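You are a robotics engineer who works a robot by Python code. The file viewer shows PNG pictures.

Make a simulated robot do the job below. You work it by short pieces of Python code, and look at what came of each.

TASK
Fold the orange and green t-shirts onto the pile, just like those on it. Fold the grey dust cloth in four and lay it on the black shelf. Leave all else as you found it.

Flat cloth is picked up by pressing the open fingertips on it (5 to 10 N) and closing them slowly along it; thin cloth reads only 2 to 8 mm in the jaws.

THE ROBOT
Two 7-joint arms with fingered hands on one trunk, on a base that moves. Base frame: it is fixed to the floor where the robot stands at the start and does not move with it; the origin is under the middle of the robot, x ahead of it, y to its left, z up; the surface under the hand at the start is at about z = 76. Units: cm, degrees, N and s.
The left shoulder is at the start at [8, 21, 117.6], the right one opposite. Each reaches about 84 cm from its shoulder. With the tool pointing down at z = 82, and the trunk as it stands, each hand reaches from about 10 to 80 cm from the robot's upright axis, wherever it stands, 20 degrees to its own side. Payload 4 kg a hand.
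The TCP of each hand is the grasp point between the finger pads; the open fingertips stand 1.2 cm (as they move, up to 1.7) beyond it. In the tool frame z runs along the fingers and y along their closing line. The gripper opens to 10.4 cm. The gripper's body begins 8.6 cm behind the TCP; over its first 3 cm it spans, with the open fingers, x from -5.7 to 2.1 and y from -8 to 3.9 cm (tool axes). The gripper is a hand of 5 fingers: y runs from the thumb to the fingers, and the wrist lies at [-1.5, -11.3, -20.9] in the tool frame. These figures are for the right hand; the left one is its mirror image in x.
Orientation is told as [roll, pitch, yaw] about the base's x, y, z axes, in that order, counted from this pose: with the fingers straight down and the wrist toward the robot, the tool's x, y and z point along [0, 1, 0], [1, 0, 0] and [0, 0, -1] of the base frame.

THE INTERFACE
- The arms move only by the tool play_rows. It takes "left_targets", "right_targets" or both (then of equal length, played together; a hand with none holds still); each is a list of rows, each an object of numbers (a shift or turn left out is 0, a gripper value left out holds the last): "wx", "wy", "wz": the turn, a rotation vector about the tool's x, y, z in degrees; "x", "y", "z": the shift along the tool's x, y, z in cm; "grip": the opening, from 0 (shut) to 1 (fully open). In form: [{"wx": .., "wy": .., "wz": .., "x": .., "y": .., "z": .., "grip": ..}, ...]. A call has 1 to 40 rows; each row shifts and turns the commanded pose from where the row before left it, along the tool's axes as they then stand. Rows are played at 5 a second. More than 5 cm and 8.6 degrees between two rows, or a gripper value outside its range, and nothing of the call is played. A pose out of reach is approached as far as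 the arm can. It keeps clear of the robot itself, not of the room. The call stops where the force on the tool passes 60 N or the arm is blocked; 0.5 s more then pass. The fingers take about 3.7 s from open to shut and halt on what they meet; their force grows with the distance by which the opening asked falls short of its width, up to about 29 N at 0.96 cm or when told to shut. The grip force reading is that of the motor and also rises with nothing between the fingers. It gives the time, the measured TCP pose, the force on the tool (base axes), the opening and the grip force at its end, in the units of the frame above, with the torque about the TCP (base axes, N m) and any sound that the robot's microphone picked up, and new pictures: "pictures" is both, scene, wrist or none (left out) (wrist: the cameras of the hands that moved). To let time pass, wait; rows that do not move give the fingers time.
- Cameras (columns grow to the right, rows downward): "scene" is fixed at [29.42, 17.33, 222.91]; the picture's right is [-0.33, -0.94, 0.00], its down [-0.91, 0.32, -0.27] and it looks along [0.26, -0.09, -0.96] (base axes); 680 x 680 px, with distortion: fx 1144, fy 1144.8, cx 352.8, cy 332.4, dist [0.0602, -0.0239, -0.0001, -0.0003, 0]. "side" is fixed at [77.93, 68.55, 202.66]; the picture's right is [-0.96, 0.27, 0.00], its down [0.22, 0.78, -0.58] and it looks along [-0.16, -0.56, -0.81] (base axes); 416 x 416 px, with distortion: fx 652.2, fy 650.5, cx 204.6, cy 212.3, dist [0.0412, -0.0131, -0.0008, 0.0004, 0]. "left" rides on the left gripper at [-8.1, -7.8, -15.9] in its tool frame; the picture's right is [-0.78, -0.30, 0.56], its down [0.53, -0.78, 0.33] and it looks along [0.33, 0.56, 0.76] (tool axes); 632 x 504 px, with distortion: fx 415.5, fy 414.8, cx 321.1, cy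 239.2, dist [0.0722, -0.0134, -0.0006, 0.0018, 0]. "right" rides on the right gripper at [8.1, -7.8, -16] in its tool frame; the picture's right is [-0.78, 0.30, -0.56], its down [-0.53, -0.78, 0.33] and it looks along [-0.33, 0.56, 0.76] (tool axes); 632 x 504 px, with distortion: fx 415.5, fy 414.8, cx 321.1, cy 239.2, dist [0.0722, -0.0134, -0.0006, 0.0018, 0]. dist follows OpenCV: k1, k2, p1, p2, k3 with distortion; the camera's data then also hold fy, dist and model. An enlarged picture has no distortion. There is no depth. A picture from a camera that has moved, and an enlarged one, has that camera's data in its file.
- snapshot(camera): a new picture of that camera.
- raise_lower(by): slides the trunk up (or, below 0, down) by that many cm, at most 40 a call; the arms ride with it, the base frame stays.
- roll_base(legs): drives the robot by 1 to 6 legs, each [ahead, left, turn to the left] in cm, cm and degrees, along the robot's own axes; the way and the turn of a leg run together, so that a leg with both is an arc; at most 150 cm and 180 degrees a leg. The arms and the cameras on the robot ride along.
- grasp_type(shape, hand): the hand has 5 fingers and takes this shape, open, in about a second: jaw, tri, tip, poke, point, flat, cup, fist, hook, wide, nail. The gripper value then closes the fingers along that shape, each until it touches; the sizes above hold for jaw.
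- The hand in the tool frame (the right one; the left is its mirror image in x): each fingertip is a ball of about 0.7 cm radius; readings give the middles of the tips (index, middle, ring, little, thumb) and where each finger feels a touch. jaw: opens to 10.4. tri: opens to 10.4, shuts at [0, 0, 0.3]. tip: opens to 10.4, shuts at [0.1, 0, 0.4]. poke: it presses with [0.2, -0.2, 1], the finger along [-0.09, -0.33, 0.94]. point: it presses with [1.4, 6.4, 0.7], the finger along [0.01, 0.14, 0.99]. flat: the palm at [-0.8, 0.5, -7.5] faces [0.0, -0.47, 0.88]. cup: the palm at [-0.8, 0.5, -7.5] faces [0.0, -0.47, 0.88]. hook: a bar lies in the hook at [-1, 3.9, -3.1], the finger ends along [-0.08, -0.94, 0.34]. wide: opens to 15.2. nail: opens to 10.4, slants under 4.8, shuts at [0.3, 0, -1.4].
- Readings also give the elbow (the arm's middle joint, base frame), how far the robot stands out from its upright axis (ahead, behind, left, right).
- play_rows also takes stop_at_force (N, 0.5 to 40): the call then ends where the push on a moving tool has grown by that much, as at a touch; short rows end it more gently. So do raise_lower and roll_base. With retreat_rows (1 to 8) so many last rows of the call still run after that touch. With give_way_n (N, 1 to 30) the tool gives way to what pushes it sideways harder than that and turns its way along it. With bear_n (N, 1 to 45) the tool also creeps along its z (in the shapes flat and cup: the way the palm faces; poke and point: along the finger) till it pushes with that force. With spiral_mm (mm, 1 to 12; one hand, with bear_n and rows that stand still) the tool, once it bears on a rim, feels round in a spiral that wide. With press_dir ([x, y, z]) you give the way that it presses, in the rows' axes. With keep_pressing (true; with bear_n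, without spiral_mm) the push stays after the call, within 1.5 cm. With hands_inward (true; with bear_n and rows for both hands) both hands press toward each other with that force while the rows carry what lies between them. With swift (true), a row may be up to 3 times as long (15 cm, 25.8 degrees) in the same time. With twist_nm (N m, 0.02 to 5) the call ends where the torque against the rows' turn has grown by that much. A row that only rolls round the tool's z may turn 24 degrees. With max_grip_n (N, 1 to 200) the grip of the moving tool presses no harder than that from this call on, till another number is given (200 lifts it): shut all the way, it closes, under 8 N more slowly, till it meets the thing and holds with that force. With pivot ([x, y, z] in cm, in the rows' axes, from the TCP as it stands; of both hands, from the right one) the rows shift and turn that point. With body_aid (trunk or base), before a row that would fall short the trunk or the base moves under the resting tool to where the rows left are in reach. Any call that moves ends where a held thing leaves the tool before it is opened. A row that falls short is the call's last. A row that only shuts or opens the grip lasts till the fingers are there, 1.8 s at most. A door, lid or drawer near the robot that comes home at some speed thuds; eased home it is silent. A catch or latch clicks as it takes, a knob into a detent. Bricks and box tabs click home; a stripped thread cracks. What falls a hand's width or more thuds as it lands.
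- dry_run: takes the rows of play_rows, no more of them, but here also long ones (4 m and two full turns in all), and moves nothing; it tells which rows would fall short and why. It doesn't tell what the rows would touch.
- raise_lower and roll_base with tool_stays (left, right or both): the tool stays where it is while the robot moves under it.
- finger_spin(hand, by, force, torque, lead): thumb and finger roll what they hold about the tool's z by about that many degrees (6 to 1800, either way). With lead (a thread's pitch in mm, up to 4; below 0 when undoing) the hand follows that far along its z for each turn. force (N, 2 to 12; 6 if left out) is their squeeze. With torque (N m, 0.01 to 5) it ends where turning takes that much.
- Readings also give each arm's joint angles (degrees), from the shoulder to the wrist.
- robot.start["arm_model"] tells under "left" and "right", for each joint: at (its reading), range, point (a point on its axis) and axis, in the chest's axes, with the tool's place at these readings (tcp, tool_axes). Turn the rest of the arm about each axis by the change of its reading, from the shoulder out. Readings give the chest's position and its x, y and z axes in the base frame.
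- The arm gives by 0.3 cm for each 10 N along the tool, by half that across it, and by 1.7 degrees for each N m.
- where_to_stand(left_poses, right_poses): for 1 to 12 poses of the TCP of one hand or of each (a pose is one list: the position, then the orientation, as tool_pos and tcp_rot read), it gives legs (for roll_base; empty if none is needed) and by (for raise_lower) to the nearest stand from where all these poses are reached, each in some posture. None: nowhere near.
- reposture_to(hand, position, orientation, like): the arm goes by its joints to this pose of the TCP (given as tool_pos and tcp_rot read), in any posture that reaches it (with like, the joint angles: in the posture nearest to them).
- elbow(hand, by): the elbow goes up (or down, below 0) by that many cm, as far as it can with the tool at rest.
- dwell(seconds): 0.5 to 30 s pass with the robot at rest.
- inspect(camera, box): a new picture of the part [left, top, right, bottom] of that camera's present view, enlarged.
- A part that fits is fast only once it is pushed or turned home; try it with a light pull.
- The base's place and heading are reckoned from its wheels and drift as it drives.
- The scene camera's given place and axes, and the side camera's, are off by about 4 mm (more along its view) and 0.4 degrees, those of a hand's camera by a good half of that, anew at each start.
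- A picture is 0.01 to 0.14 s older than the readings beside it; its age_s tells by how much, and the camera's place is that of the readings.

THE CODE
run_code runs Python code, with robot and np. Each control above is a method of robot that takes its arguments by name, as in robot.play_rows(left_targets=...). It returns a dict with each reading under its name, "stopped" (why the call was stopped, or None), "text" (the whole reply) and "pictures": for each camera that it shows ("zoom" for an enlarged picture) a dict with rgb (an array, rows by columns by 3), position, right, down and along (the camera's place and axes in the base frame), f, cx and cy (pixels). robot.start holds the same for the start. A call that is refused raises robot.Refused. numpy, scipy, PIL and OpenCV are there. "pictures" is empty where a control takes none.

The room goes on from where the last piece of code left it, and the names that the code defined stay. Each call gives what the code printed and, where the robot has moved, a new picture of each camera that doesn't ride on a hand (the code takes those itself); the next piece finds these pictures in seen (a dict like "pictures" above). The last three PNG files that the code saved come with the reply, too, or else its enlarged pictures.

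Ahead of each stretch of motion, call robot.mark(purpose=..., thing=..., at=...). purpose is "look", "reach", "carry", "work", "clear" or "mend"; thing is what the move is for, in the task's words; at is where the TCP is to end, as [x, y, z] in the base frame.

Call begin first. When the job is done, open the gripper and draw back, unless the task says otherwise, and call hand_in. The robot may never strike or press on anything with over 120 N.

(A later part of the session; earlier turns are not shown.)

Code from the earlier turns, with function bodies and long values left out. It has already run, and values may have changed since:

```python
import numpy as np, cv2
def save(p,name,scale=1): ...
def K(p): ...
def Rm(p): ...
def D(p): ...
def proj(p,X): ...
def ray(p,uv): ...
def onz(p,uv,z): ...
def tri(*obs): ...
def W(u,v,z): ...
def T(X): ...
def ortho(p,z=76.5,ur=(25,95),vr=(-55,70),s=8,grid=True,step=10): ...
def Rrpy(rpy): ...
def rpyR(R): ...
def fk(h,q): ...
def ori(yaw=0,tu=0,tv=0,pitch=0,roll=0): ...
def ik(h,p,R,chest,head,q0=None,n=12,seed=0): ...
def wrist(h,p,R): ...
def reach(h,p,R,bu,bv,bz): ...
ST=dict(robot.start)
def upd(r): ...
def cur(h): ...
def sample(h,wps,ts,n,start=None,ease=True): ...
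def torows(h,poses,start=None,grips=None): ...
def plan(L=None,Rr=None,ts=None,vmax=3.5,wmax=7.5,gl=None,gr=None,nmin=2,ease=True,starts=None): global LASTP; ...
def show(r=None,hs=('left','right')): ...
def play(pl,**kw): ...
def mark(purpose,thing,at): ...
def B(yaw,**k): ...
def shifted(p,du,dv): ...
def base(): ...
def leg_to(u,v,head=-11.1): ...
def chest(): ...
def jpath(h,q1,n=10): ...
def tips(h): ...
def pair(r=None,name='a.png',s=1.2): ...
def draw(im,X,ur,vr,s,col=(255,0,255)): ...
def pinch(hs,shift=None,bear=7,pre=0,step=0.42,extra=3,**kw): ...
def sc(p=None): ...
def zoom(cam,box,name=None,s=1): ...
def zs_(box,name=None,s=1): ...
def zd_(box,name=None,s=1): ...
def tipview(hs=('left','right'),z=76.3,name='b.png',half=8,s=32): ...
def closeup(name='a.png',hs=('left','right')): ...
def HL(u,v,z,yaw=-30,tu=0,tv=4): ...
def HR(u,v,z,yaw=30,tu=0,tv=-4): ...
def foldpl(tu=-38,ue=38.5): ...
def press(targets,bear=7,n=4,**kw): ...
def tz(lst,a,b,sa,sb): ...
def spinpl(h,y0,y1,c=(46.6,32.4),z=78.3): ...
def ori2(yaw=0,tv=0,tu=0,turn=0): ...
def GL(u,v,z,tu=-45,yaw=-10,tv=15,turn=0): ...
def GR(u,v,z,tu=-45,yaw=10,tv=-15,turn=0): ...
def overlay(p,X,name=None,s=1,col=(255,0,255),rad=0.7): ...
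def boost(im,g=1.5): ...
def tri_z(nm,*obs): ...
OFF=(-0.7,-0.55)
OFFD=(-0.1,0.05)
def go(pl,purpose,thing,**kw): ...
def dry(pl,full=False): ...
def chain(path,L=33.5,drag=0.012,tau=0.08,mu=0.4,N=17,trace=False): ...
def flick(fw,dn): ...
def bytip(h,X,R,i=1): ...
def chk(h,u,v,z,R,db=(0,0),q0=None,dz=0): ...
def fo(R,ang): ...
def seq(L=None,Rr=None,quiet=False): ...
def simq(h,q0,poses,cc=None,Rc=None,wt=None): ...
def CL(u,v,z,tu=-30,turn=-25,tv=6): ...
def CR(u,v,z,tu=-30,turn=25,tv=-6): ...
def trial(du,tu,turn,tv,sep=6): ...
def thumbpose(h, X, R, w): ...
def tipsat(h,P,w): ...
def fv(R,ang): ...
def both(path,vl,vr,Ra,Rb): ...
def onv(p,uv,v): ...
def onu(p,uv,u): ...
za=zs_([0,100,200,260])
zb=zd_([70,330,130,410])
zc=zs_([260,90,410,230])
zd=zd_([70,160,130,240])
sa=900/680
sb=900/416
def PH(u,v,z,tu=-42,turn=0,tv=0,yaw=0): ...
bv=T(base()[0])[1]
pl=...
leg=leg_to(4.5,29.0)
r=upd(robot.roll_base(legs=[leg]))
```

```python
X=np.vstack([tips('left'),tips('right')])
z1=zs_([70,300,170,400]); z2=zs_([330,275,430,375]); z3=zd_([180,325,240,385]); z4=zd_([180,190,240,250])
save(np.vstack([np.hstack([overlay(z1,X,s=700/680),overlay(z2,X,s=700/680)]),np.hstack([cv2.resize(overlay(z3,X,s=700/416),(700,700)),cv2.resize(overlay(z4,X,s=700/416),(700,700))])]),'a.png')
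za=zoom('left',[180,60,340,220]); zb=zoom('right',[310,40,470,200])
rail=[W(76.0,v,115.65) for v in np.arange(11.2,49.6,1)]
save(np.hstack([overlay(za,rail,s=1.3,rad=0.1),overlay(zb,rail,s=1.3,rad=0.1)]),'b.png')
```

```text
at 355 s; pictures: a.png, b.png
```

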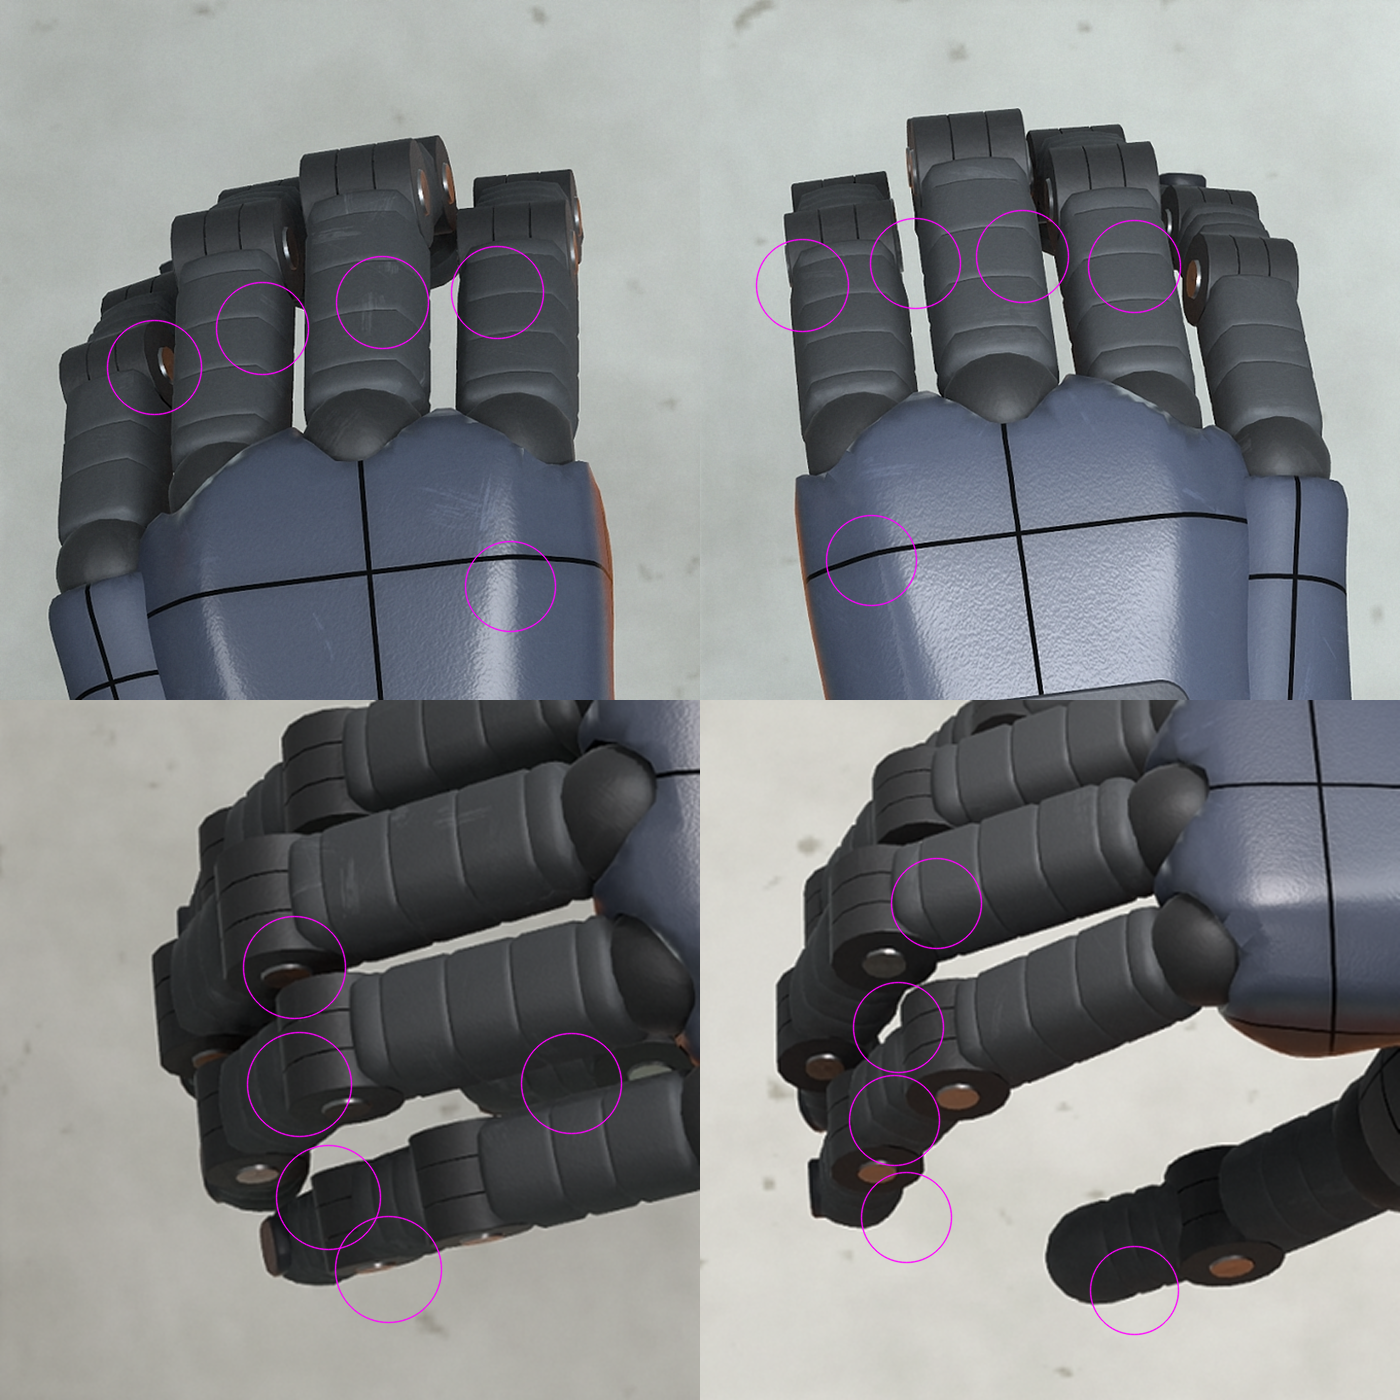

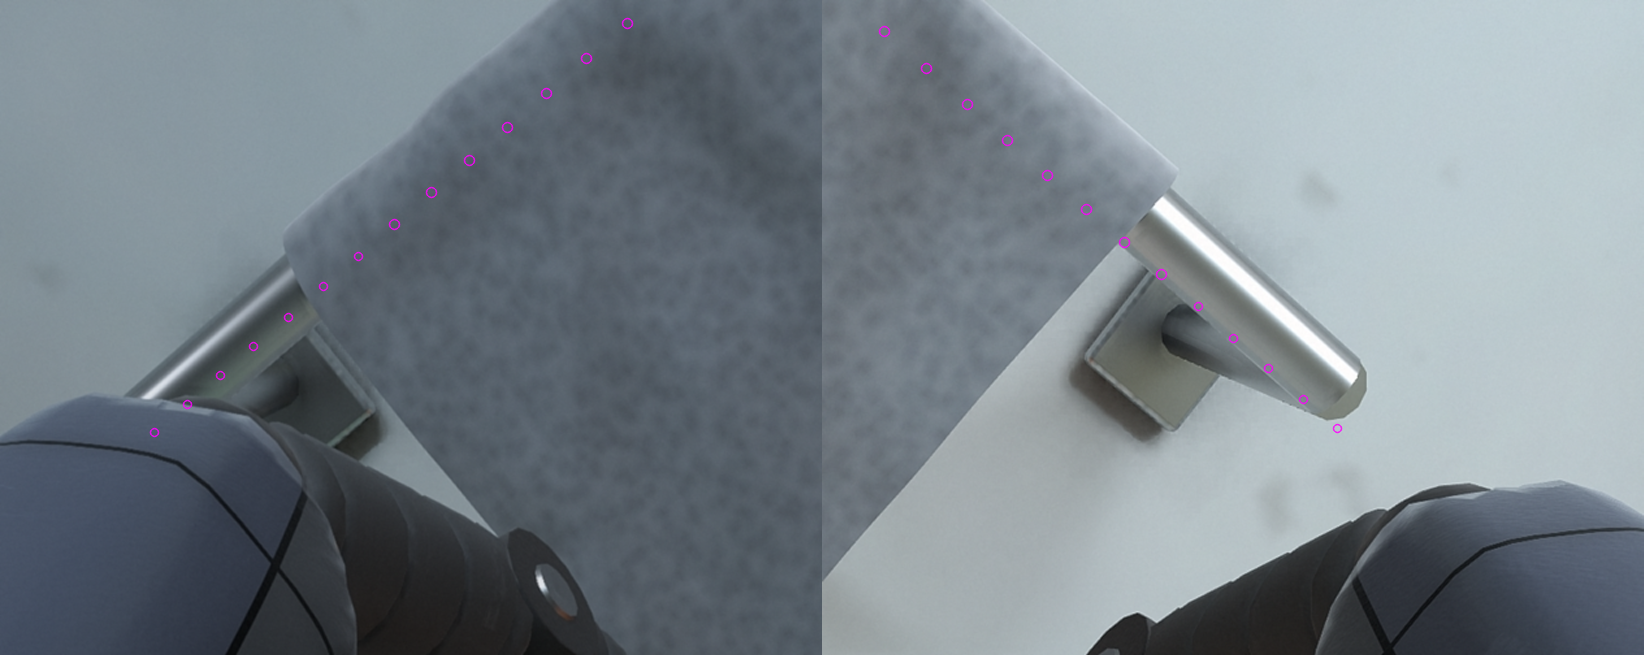

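```python
OFF=(OFF[0]-0.7,OFF[1]+0.7); OFFD=(OFFD[0]-0.7,OFFD[1]+0.7)
A1=(za,zb)
pl=plan(L=[PH(64,41.3,115),PH(69.5,42,120),PH(72,42.1,119.8)],Rr=[PH(64,18.3,115),PH(69.5,19,120),PH(72,19.1,119.8)],vmax=3.5,wmax=7)
r=go(pl,'reach','grey dust cloth')
za=zoom('left',[230,230,470,470]); zb=zoom('right',[162,230,402,470])
rail=[W(75.3,v,116.0) for v in np.arange(11.9,50.2,1)]
save(np.hstack([overlay(za,rail,s=1.3,rad=0.1),overlay(zb,rail,s=1.3,rad=0.1)]),'b.png')
pair()
X=np.vstack([tips('left'),tips('right')]); print(T(X))
z3=zd_([75,300,165,390]); z4=zd_([75,150,165,240])
save(np.hstack([overlay(z3,np.vstack([X,rail]),s=2,rad=0.15),overlay(z4,np.vstack([X,rail]),s=2,rad=0.15)]),'c.png')
```

```text
9 rows: every row is in reach
stopped: None t 357.8
left uvz [ 71.95  42.24 119.77] y [0.74 0.   0.67] z [ 0.67 -0.01 -0.74] F [0.0, -0.5, -2.3] w 3.53 gf 0.1 elb [ 37.  57. 104.] q [ 12.  66. -31.  90.   4. -72.  27.]
right uvz [ 72.05  19.28 119.81] y [0.74 0.01 0.67] z [ 0.67 -0.   -0.74] F [1.8, -0.7, 0.2] w 3.56 gf 0.0 elb [ 38.   2. 105.] q [ 11.  68. -36.  89.   2. -74.  32.]
[[ 74.03  41.6  121.02]
 [ 74.08  43.32 121.1 ]
 [ 73.81  45.08 121.45]
 [ 73.13  46.54 122.46]
 [ 70.24  42.25 118.03]
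 [ 74.02  19.92 121.16]
 [ 74.1   18.17 121.24]
 [ 73.95  16.56 121.44]
 [ 73.26  14.98 122.47]
 [ 70.44  19.35 117.9 ]]
at 358 s; pictures: scene, side, b.png, a.png, c.png
```

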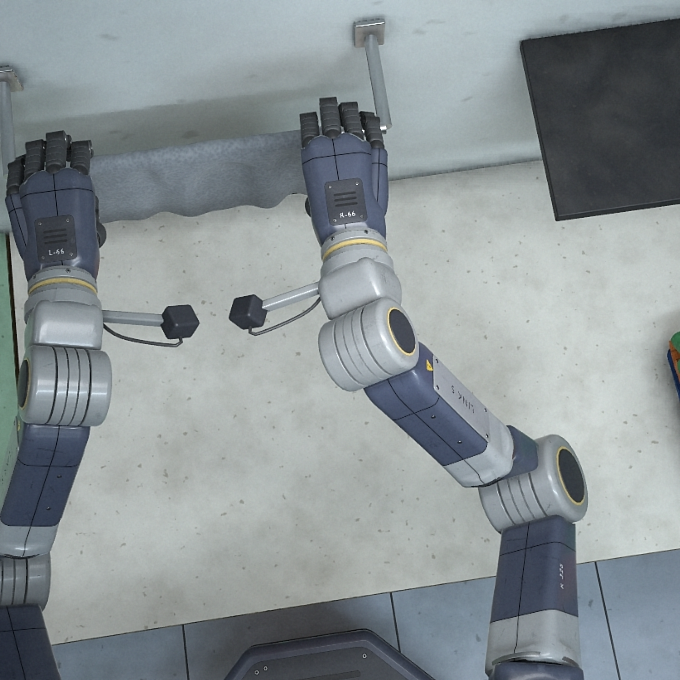

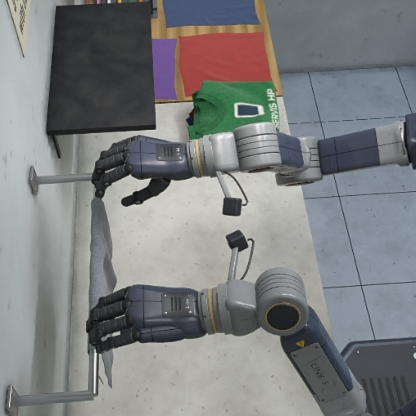

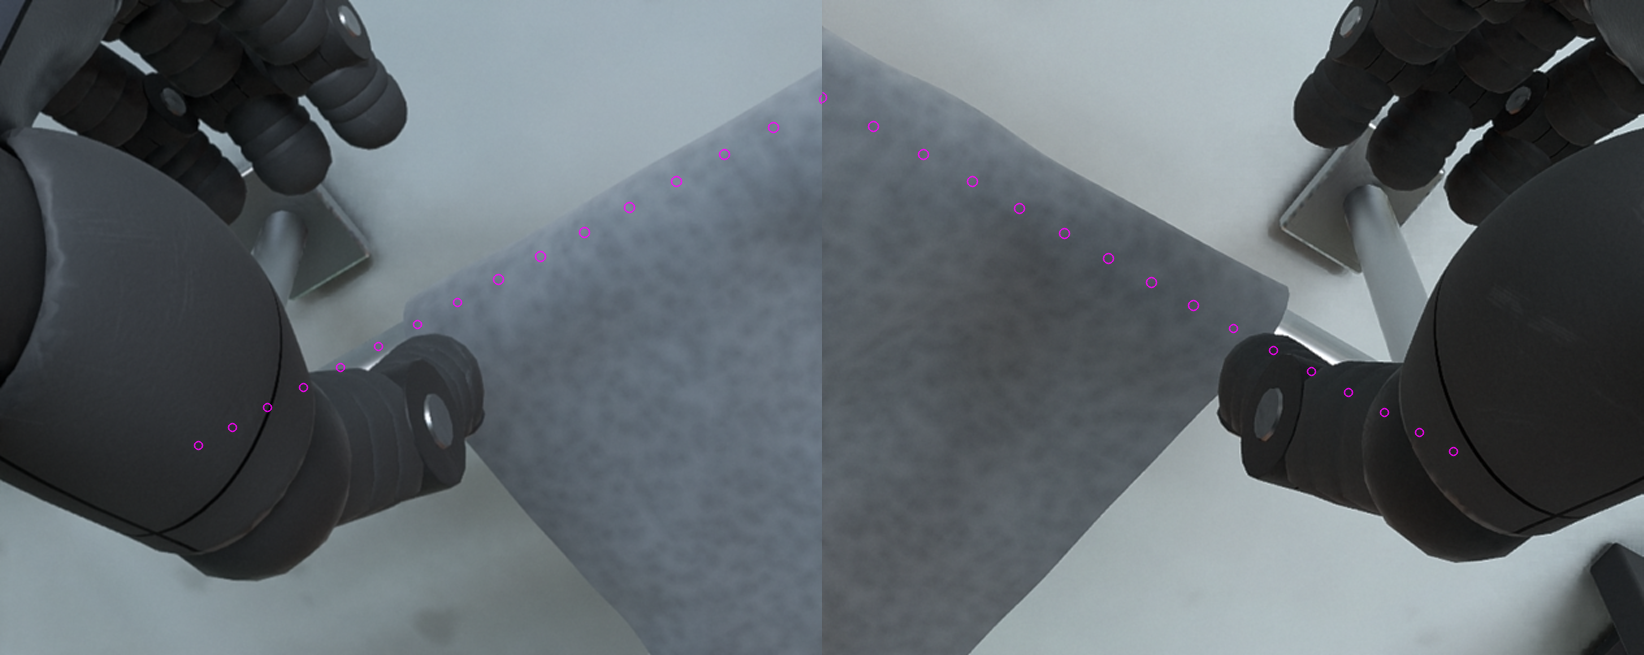

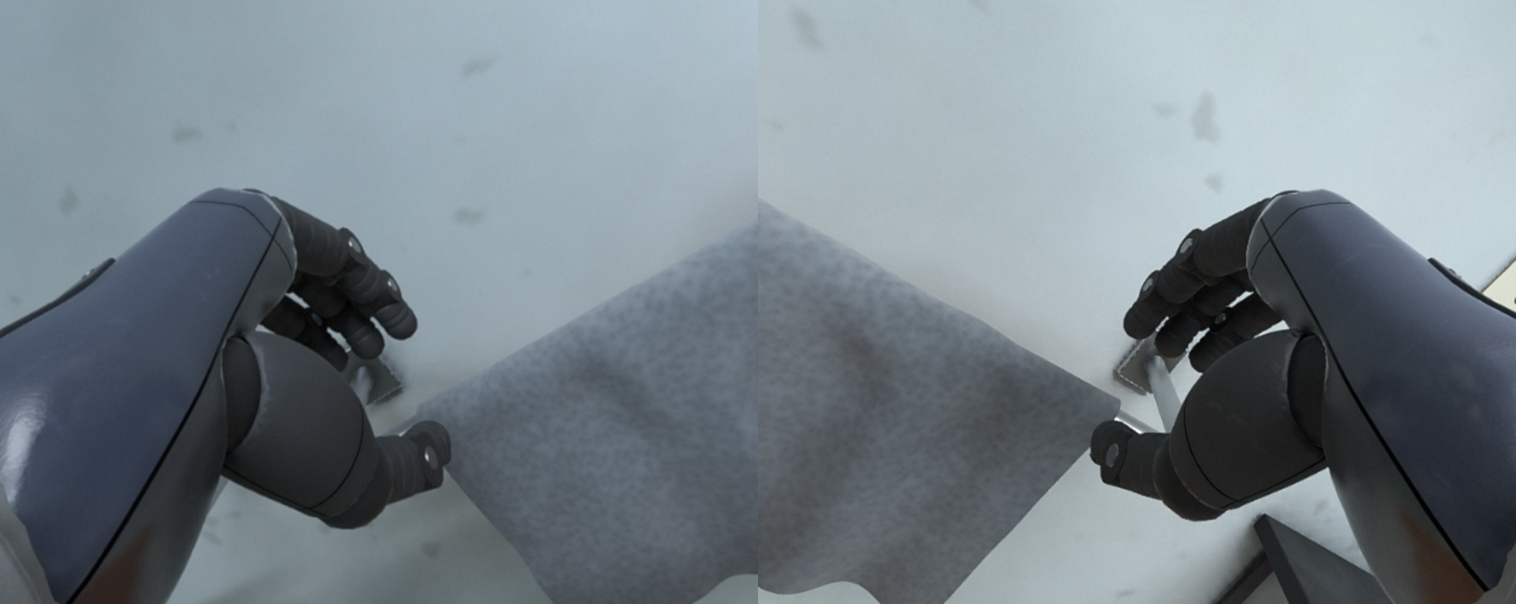

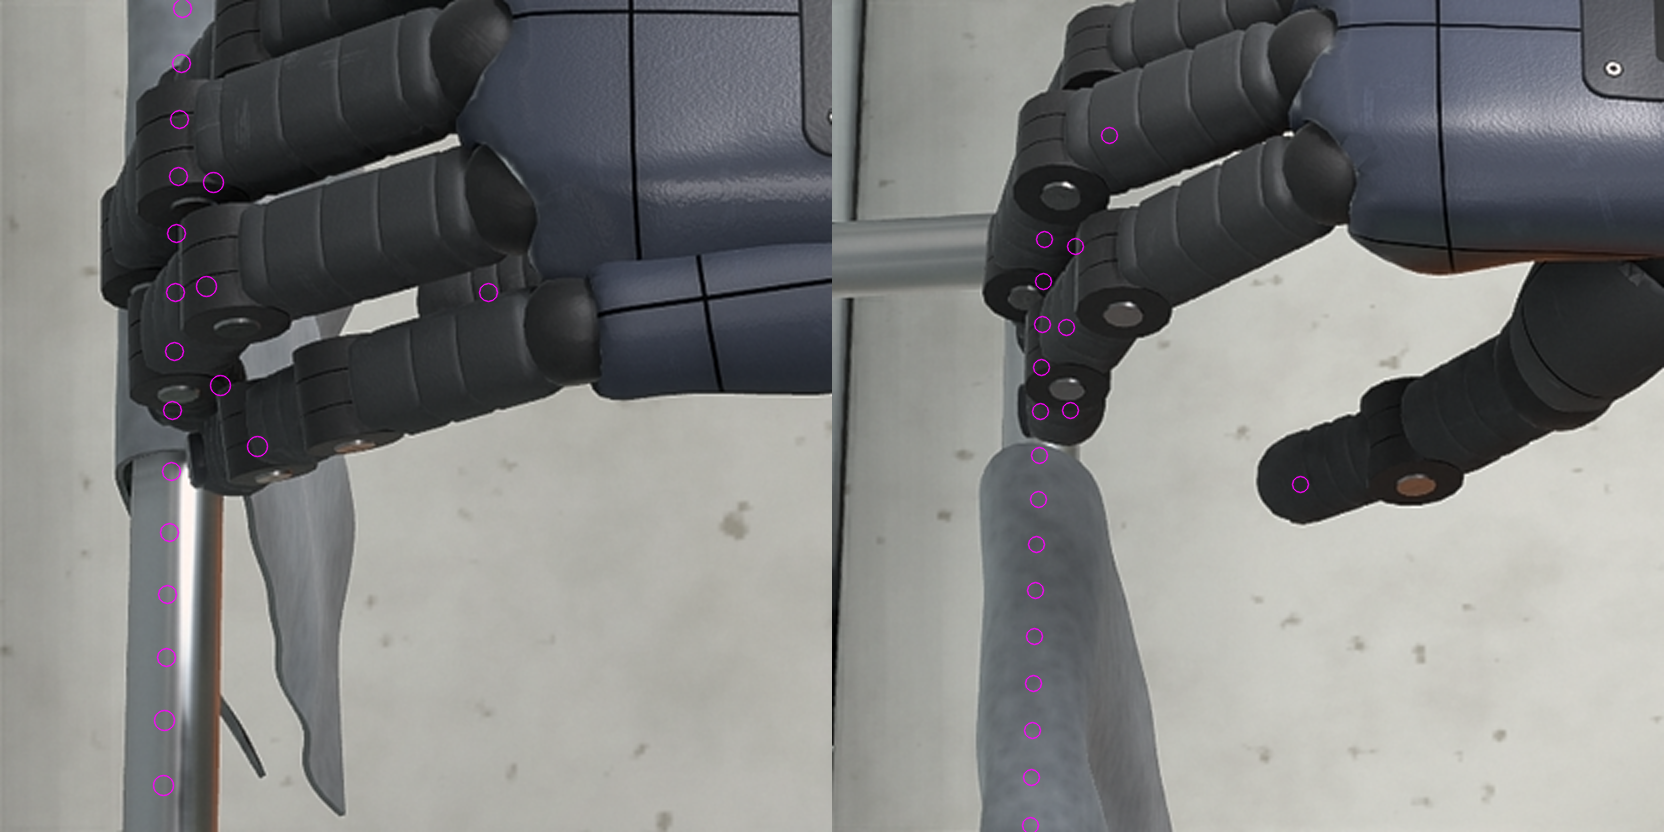

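```python
zt=np.array([np.sin(np.radians(42)),0,-np.cos(np.radians(42))])
def RP(v,back,uc=75.25,zc=115.9):
    X=np.array([uc,v,zc])-zt*back; return PH(*X)
pl=plan(L=[RP(42.1,0.4,75.2)],Rr=[RP(19.05,0.4,75.3)],vmax=1.3)
r=go(pl,'reach','grey dust cloth')
closeup(); X=np.vstack([tips('left'),tips('right')]); print(T(X))
z3=zd_([75,310,155,390]); z4=zd_([75,165,155,245])
save(np.hstack([overlay(z3,X,s=2,rad=0.15),overlay(z4,X,s=2,rad=0.15)]),'c.png')
```

```text
5 rows: every row is in reach
stopped: None t 359.8
left uvz [ 74.91  42.12 116.17] y [ 0.74 -0.    0.67] z [ 0.67  0.   -0.74] F [-1.1, 0.7, -0.7] w 3.53 gf 0.0 elb [ 36.  57. 102.] q [ 12.  62. -32.  84.   2. -64.  28.]
right uvz [ 74.9   19.02 116.27] y [ 0.74 -0.01  0.67] z [ 0.67 -0.   -0.74] F [1.9, -1.7, 0.4] w 3.56 gf 0.1 elb [ 37.   2. 104.] q [ 12.  65. -38.  84.   0. -66.  34.]
[[ 76.99  41.47 117.42]
 [ 77.04  43.19 117.51]
 [ 76.77  44.95 117.88]
 [ 76.08  46.39 118.9 ]
 [ 73.2   42.14 114.43]
 [ 76.88  19.63 117.62]
 [ 76.95  17.88 117.69]
 [ 76.78  16.27 117.87]
 [ 76.08  14.68 118.9 ]
 [ 73.29  19.11 114.37]]
at 360 s; pictures: scene, side, a.png, c.png
```

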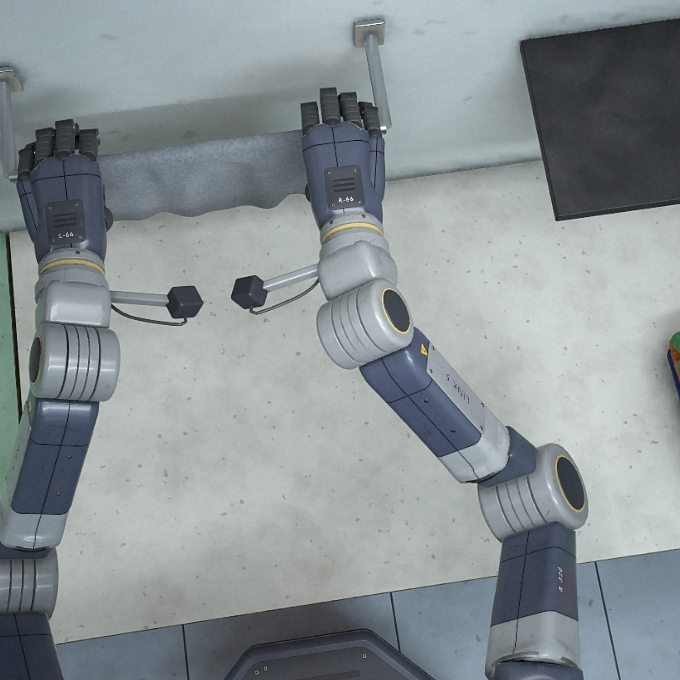

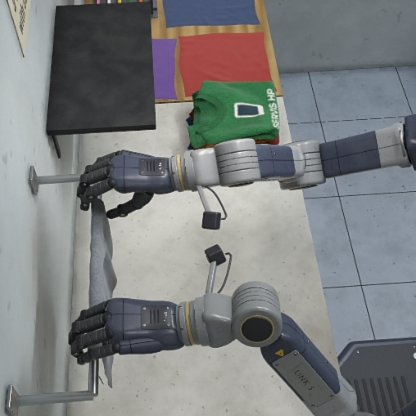

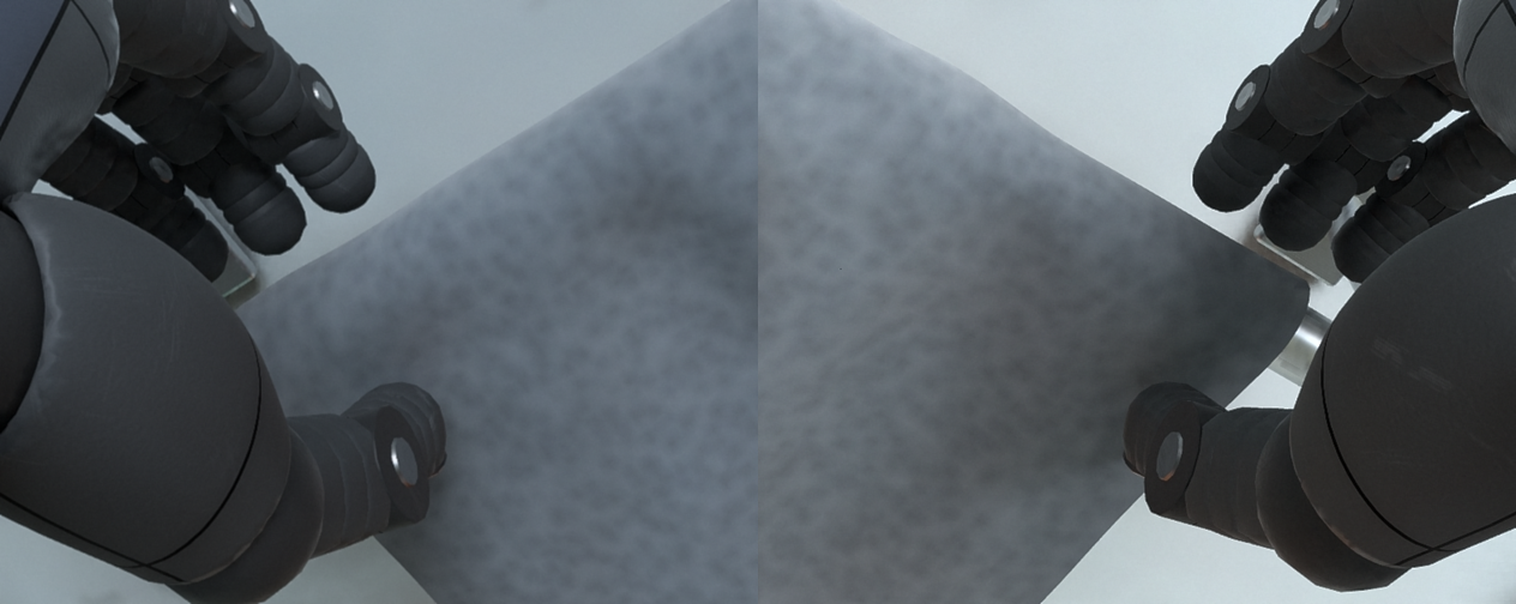

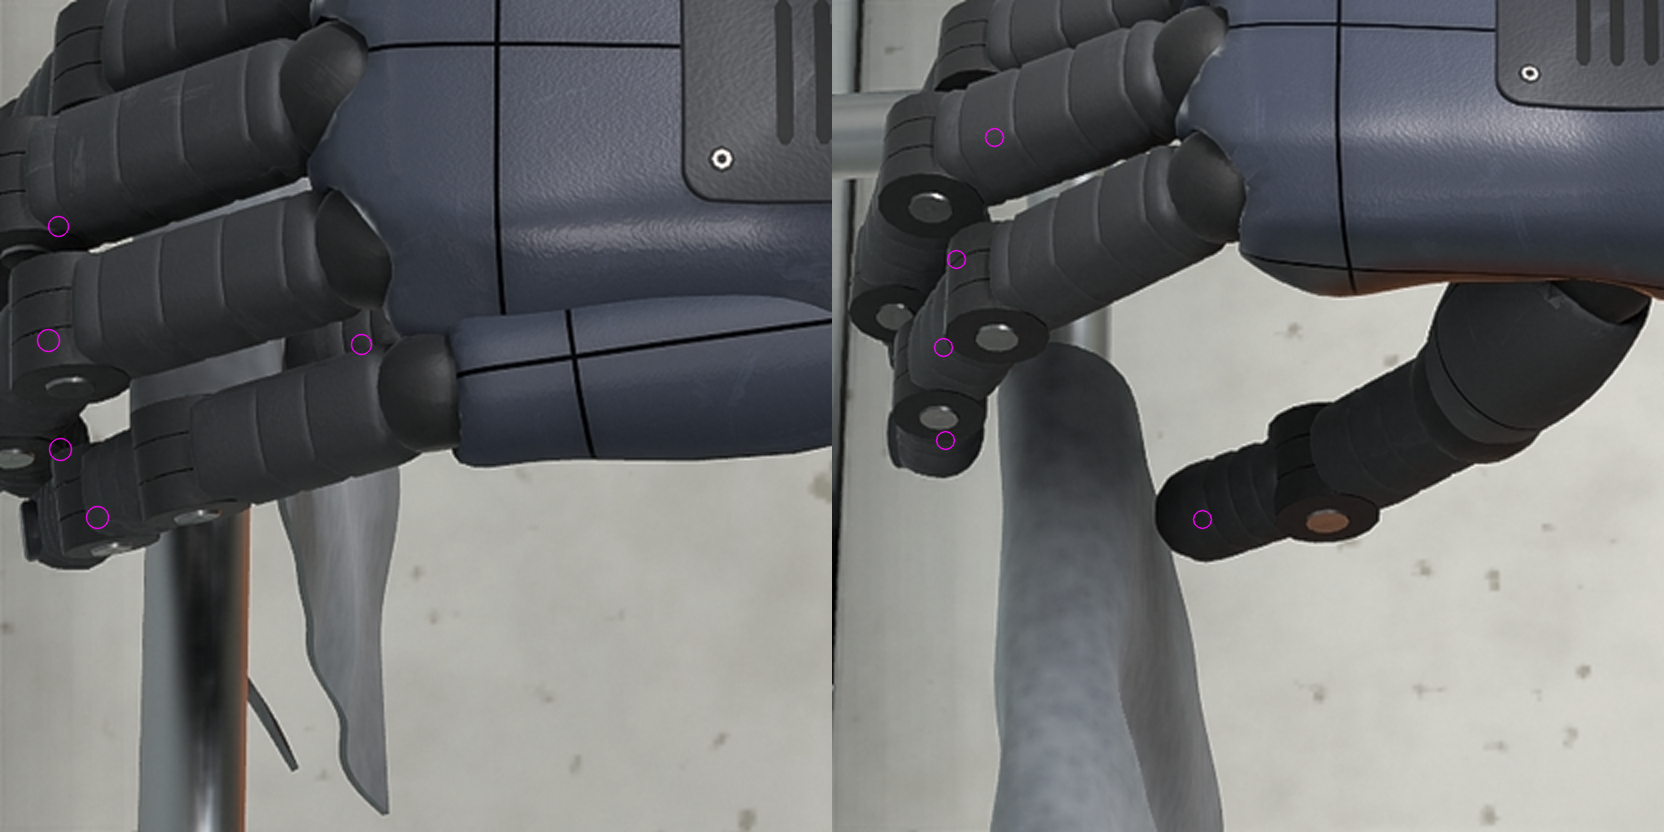

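```python
mark('reach','grey dust cloth',cur('right')[0])
rows=[dict(grip=g) for g in (0.28,0.23,0.18,0.12)]+[dict(grip=0.0),{}]
r=upd(robot.play_rows(left_targets=rows,right_targets=rows,max_grip_n=9)); show(r,['left','right'])
print(ST['left_fingertips'],ST['right_fingertips'],{k:v for k,v in r.items() if 'touch' in k})
closeup()
```

```text
stopped: None t 362.8
left uvz [ 74.85  42.12 116.19] y [ 0.74 -0.    0.67] z [ 0.67  0.   -0.74] F [-2.4, 1.1, 0.0] w 1.42 gf 9.6 elb [ 36.  57. 102.] q [ 12.  62. -32.  84.   2. -64.  28.]
right uvz [ 74.87  19.   116.28] y [ 0.74 -0.01  0.67] z [ 0.67 -0.   -0.74] F [1.7, -1.2, 1.1] w 1.76 gf 8.3 elb [ 37.   2. 104.] q [ 12.  65. -38.  84.   0. -66.  34.]
[[-0.57, 1.42, 0.24], [1.14, 1.38, 0.34], [2.8, 1.19, 0.08], [4.38, 1.09, -1.1], [-0.06, -1.55, 0.31]] [[0.6, 1.54, 0.31], [-1.08, 1.66, 0.37], [-2.83, 1.37, 0.01], [-4.22, 1.32, -1.15], [-0.06, -1.41, 0.18]] {'left_touch': [None, None, [2.77, 0.65, 0.14], None, [-0.05, -0.66, 0.31]], 'right_touch': [None, None, [-2.81, 0.74, 0.16], None, None]}
at 363 s; pictures: scene, side, a.png
```

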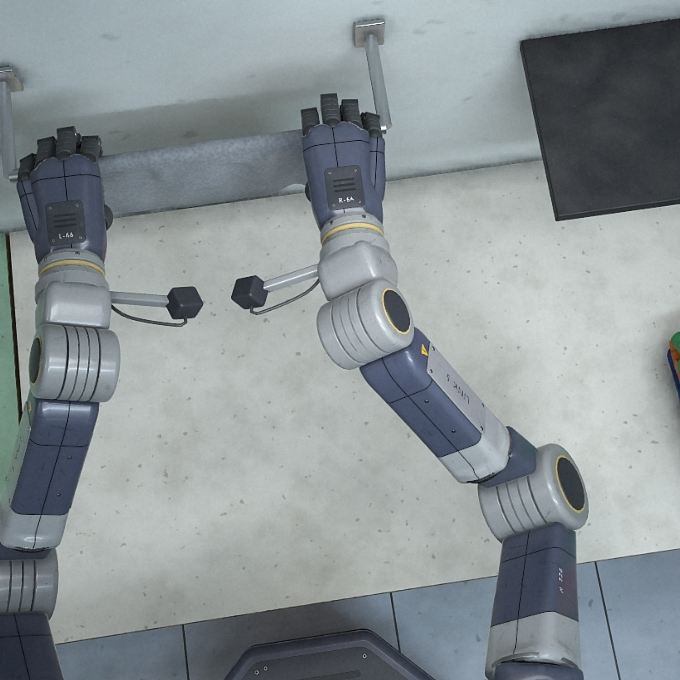

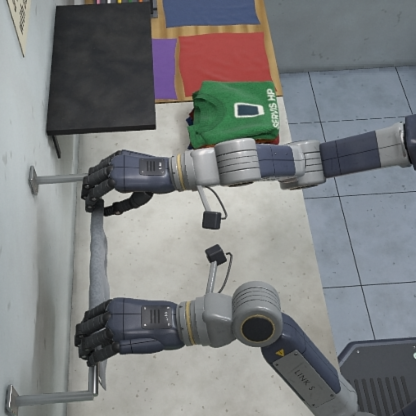

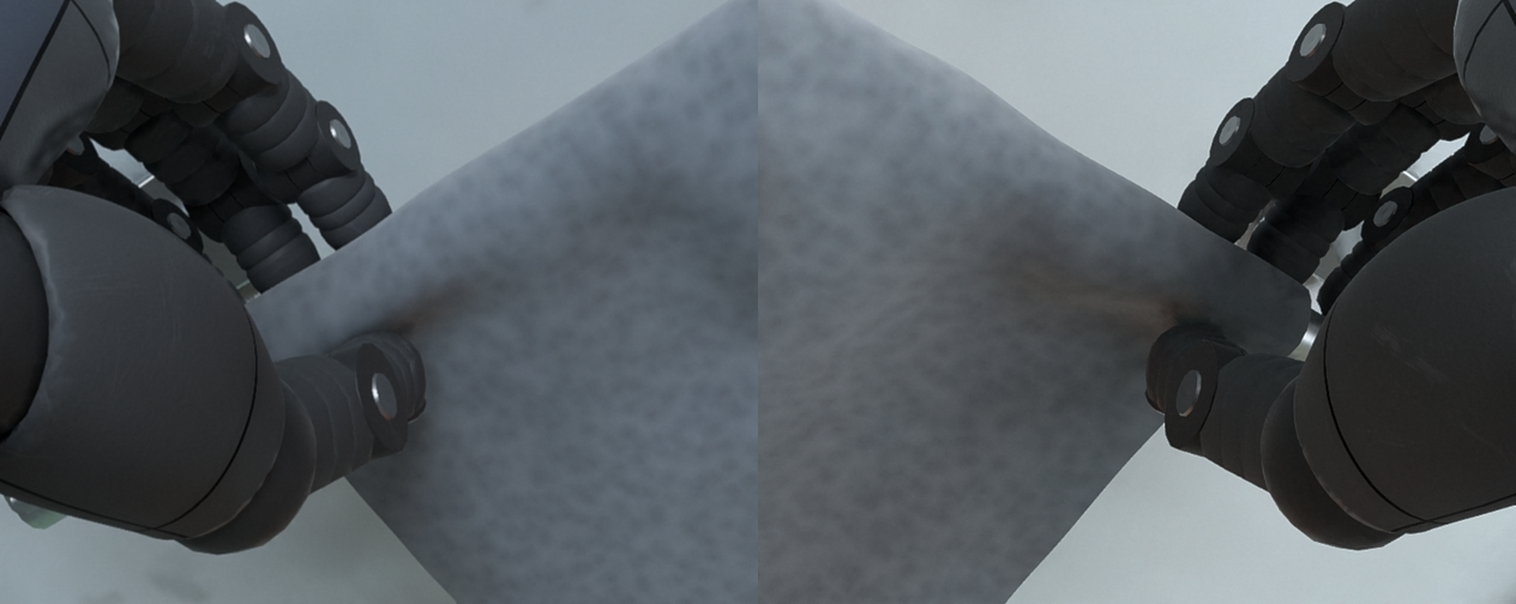

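```python
pair(name='a.png')
closeup(name='b.png')
p=robot.snapshot(camera='scene')['pictures']['scene']; q=robot.snapshot(camera='side')['pictures']['side']
import cv2
save(np.hstack([p['rgb'],cv2.resize(q['rgb'],(680,680))]),'c.png',1.2)
print(zt, T(cur('left')[0]), T(cur('right')[0]))
for h in ('left','right'): print(np.round([T(x) for x in tips(h)],2))
```

```text
[ 0.67  0.   -0.74] [ 74.85  42.12 116.19] [ 74.87  19.   116.28]
[[ 76.07  41.55 116.96]
 [ 76.1   43.26 116.87]
 [ 75.79  44.92 116.94]
 [ 74.92  46.49 117.75]
 [ 73.91  42.06 114.92]]
[[ 76.23  19.59 117.08]
 [ 76.35  17.91 117.11]
 [ 75.89  16.16 117.18]
 [ 75.07  14.77 118.01]
 [ 73.94  18.95 115.2 ]]
at 363 s; pictures: a.png, b.png, c.png
```

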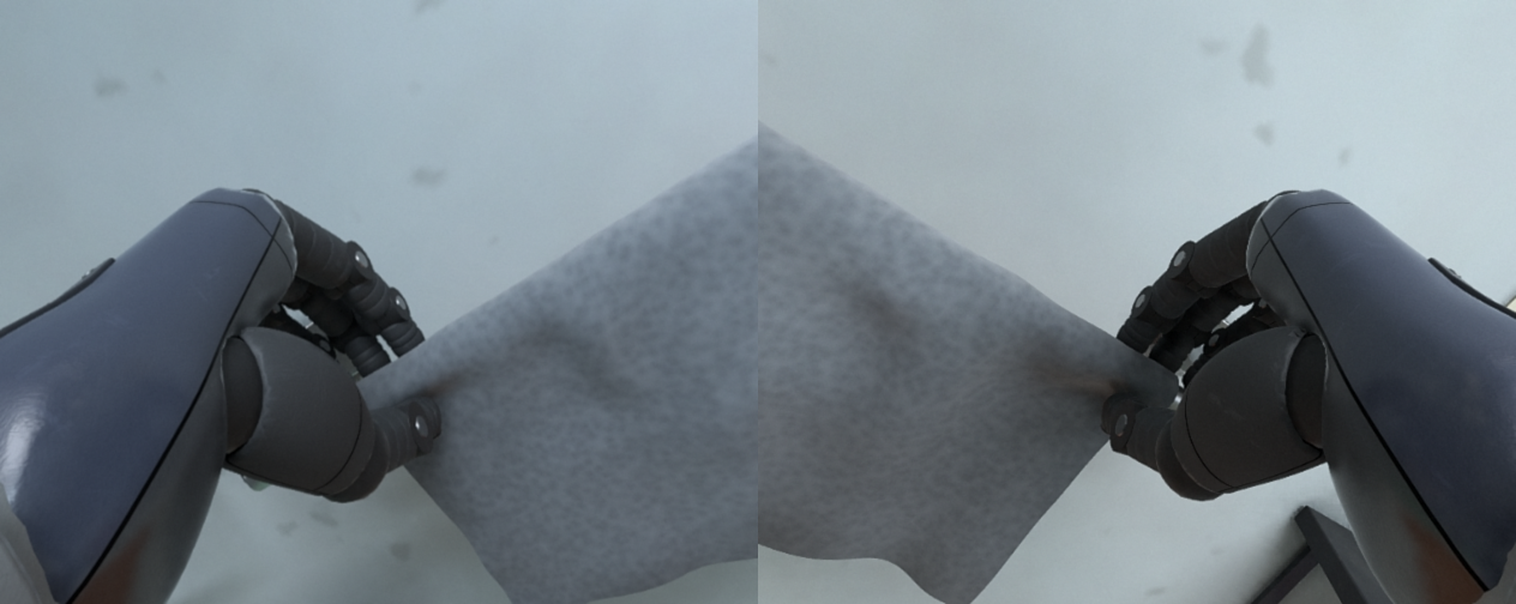

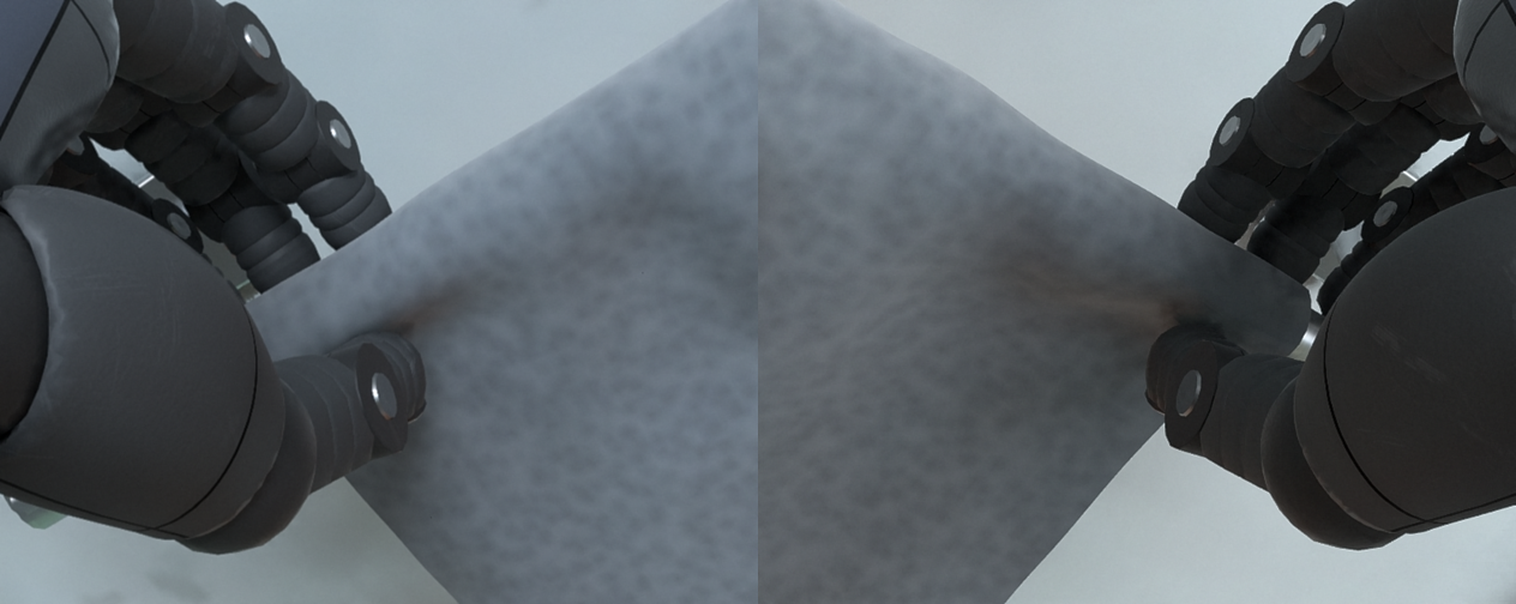

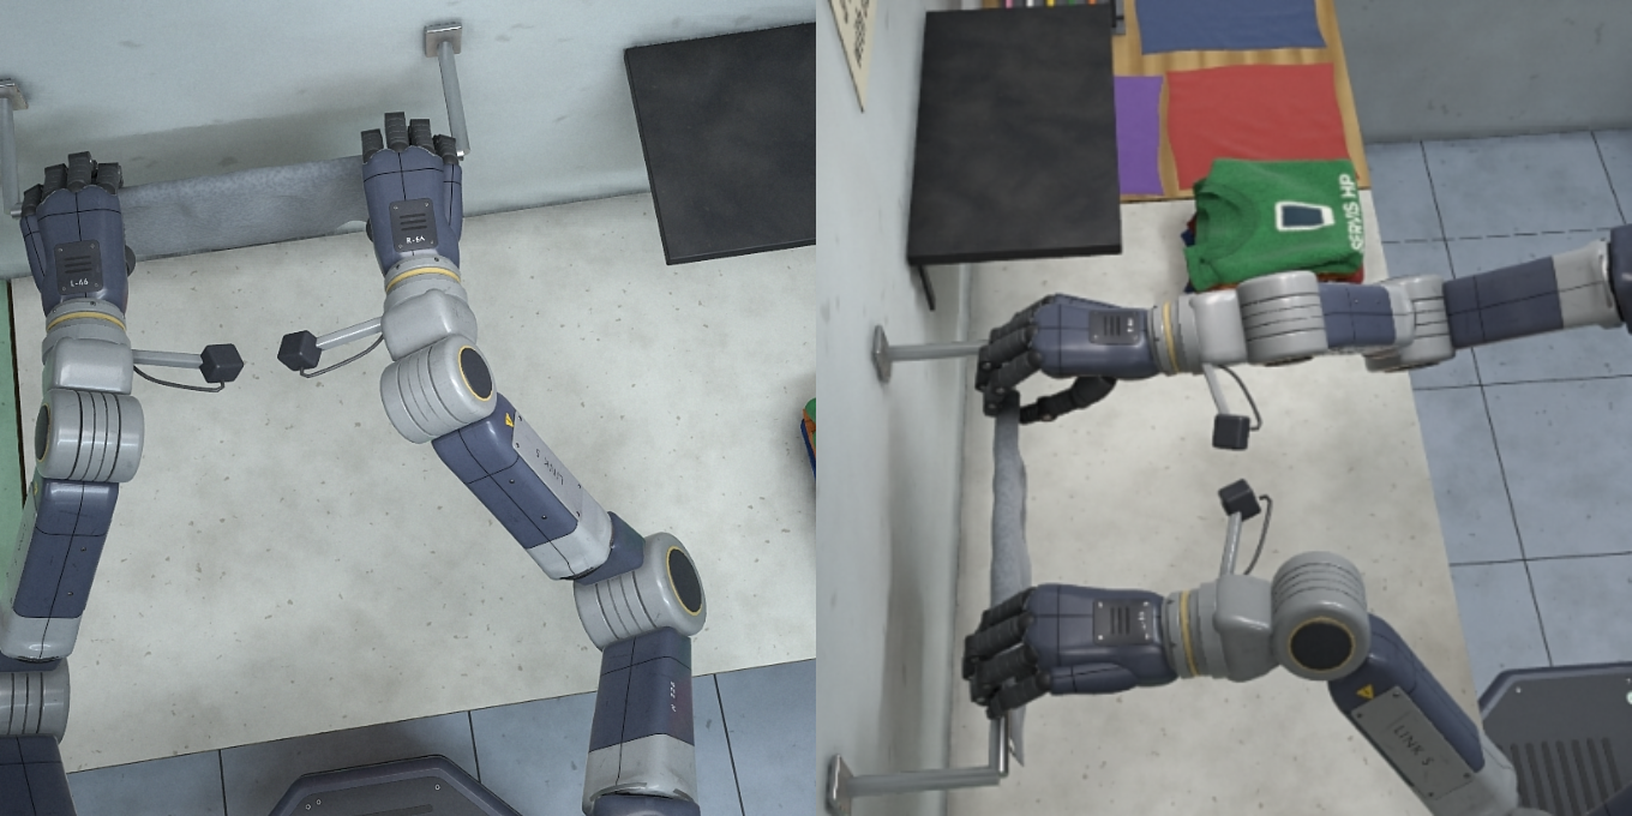

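```python
rows=[dict(z=-0.2) for _ in range(6)]
pl={'left_targets':rows,'right_targets':[dict(r) for r in rows]}
p,R=cur('right')
mark('work','grey dust cloth',p-R[:,2]*2.2)
r=play(pl)
print(r['text'])
closeup(name='b.png')
```

```text
stopped: None t 365.0
left uvz [ 74.    42.06 117.3 ] y [ 0.74 -0.    0.67] z [ 0.67  0.   -0.74] F [0.9, 1.0, -0.1] w 1.03 gf 9.0 elb [ 37.  57. 102.] q [ 12.  63. -32.  86.   2. -66.  27.]
right uvz [ 74.09  19.01 117.18] y [ 0.74 -0.01  0.67] z [ 0.67 -0.   -0.74] F [1.5, -0.6, -0.3] w 1.12 gf 9.7 elb [ 38.   2. 104.] q [ 12.  66. -37.  85.   1. -68.  34.]
time_s: 365.0
left_tool_pos: [80.71, 27.03, 117.3]
left_tcp_rot: [0.2, -42.2, -11.2]
left_contact_force: [0.9, 1.0, -0.1]
left_torque: [-0.1, -0.08, -0.24]
left_grip_width: 1.03
left_finger_force: 9.0
left_shape: jaw
left_fingertips: [[-0.57, 0.97, 0.35], [1.14, 1.1, 0.35], [2.74, 0.93, 0.0], [4.28, 1.01, -1.15], [-0.11, -0.54, 0.07]]
left_joint angles: [11.6, 63.1, -31.7, 86.1, 2.0, -66.4, 27.2]
left_elbow: [46.8, 48.5, 102.5]
right_tool_pos: [76.36, 4.39, 117.18]
right_tcp_rot: [0.2, -41.9, -11.6]
right_contact_force: [1.5, -0.6, -0.3]
right_torque: [0.11, 0.04, -0.46]
right_grip_width: 1.12
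right_finger_force: 9.7
right_shape: jaw
right_fingertips: [[0.63, 0.99, 0.28], [-1.17, 1.18, 0.29], [-2.71, 1.08, 0.01], [-4.3, 0.96, -1.22], [0.03, -0.47, -0.02]]
right_joint angles: [11.7, 65.6, -37.3, 85.2, 0.7, -68.2, 34.0]
right_elbow: [37.2, -5.5, 103.8]
left joints allow a turn about the tool's z of: [140.0, -130.0]
right joints allow a turn about the tool's z of: [130.0, -140.0]
trunk travel left (down, up): [-55.1, 28.9]
robot x, y, heading: [8.89, 27.82, -10.4]
stands out: [73.0, 27.0, 34.0, 34.0]
chest position: [9.37, 27.8, 117.6]
chest axes: [[0.9827, -0.1849, -0.0027], [0.1849, 0.9827, 0.0], [0.0027, -0.0005, 1.0]]
at 365 s; pictures: scene, side, b.png
```

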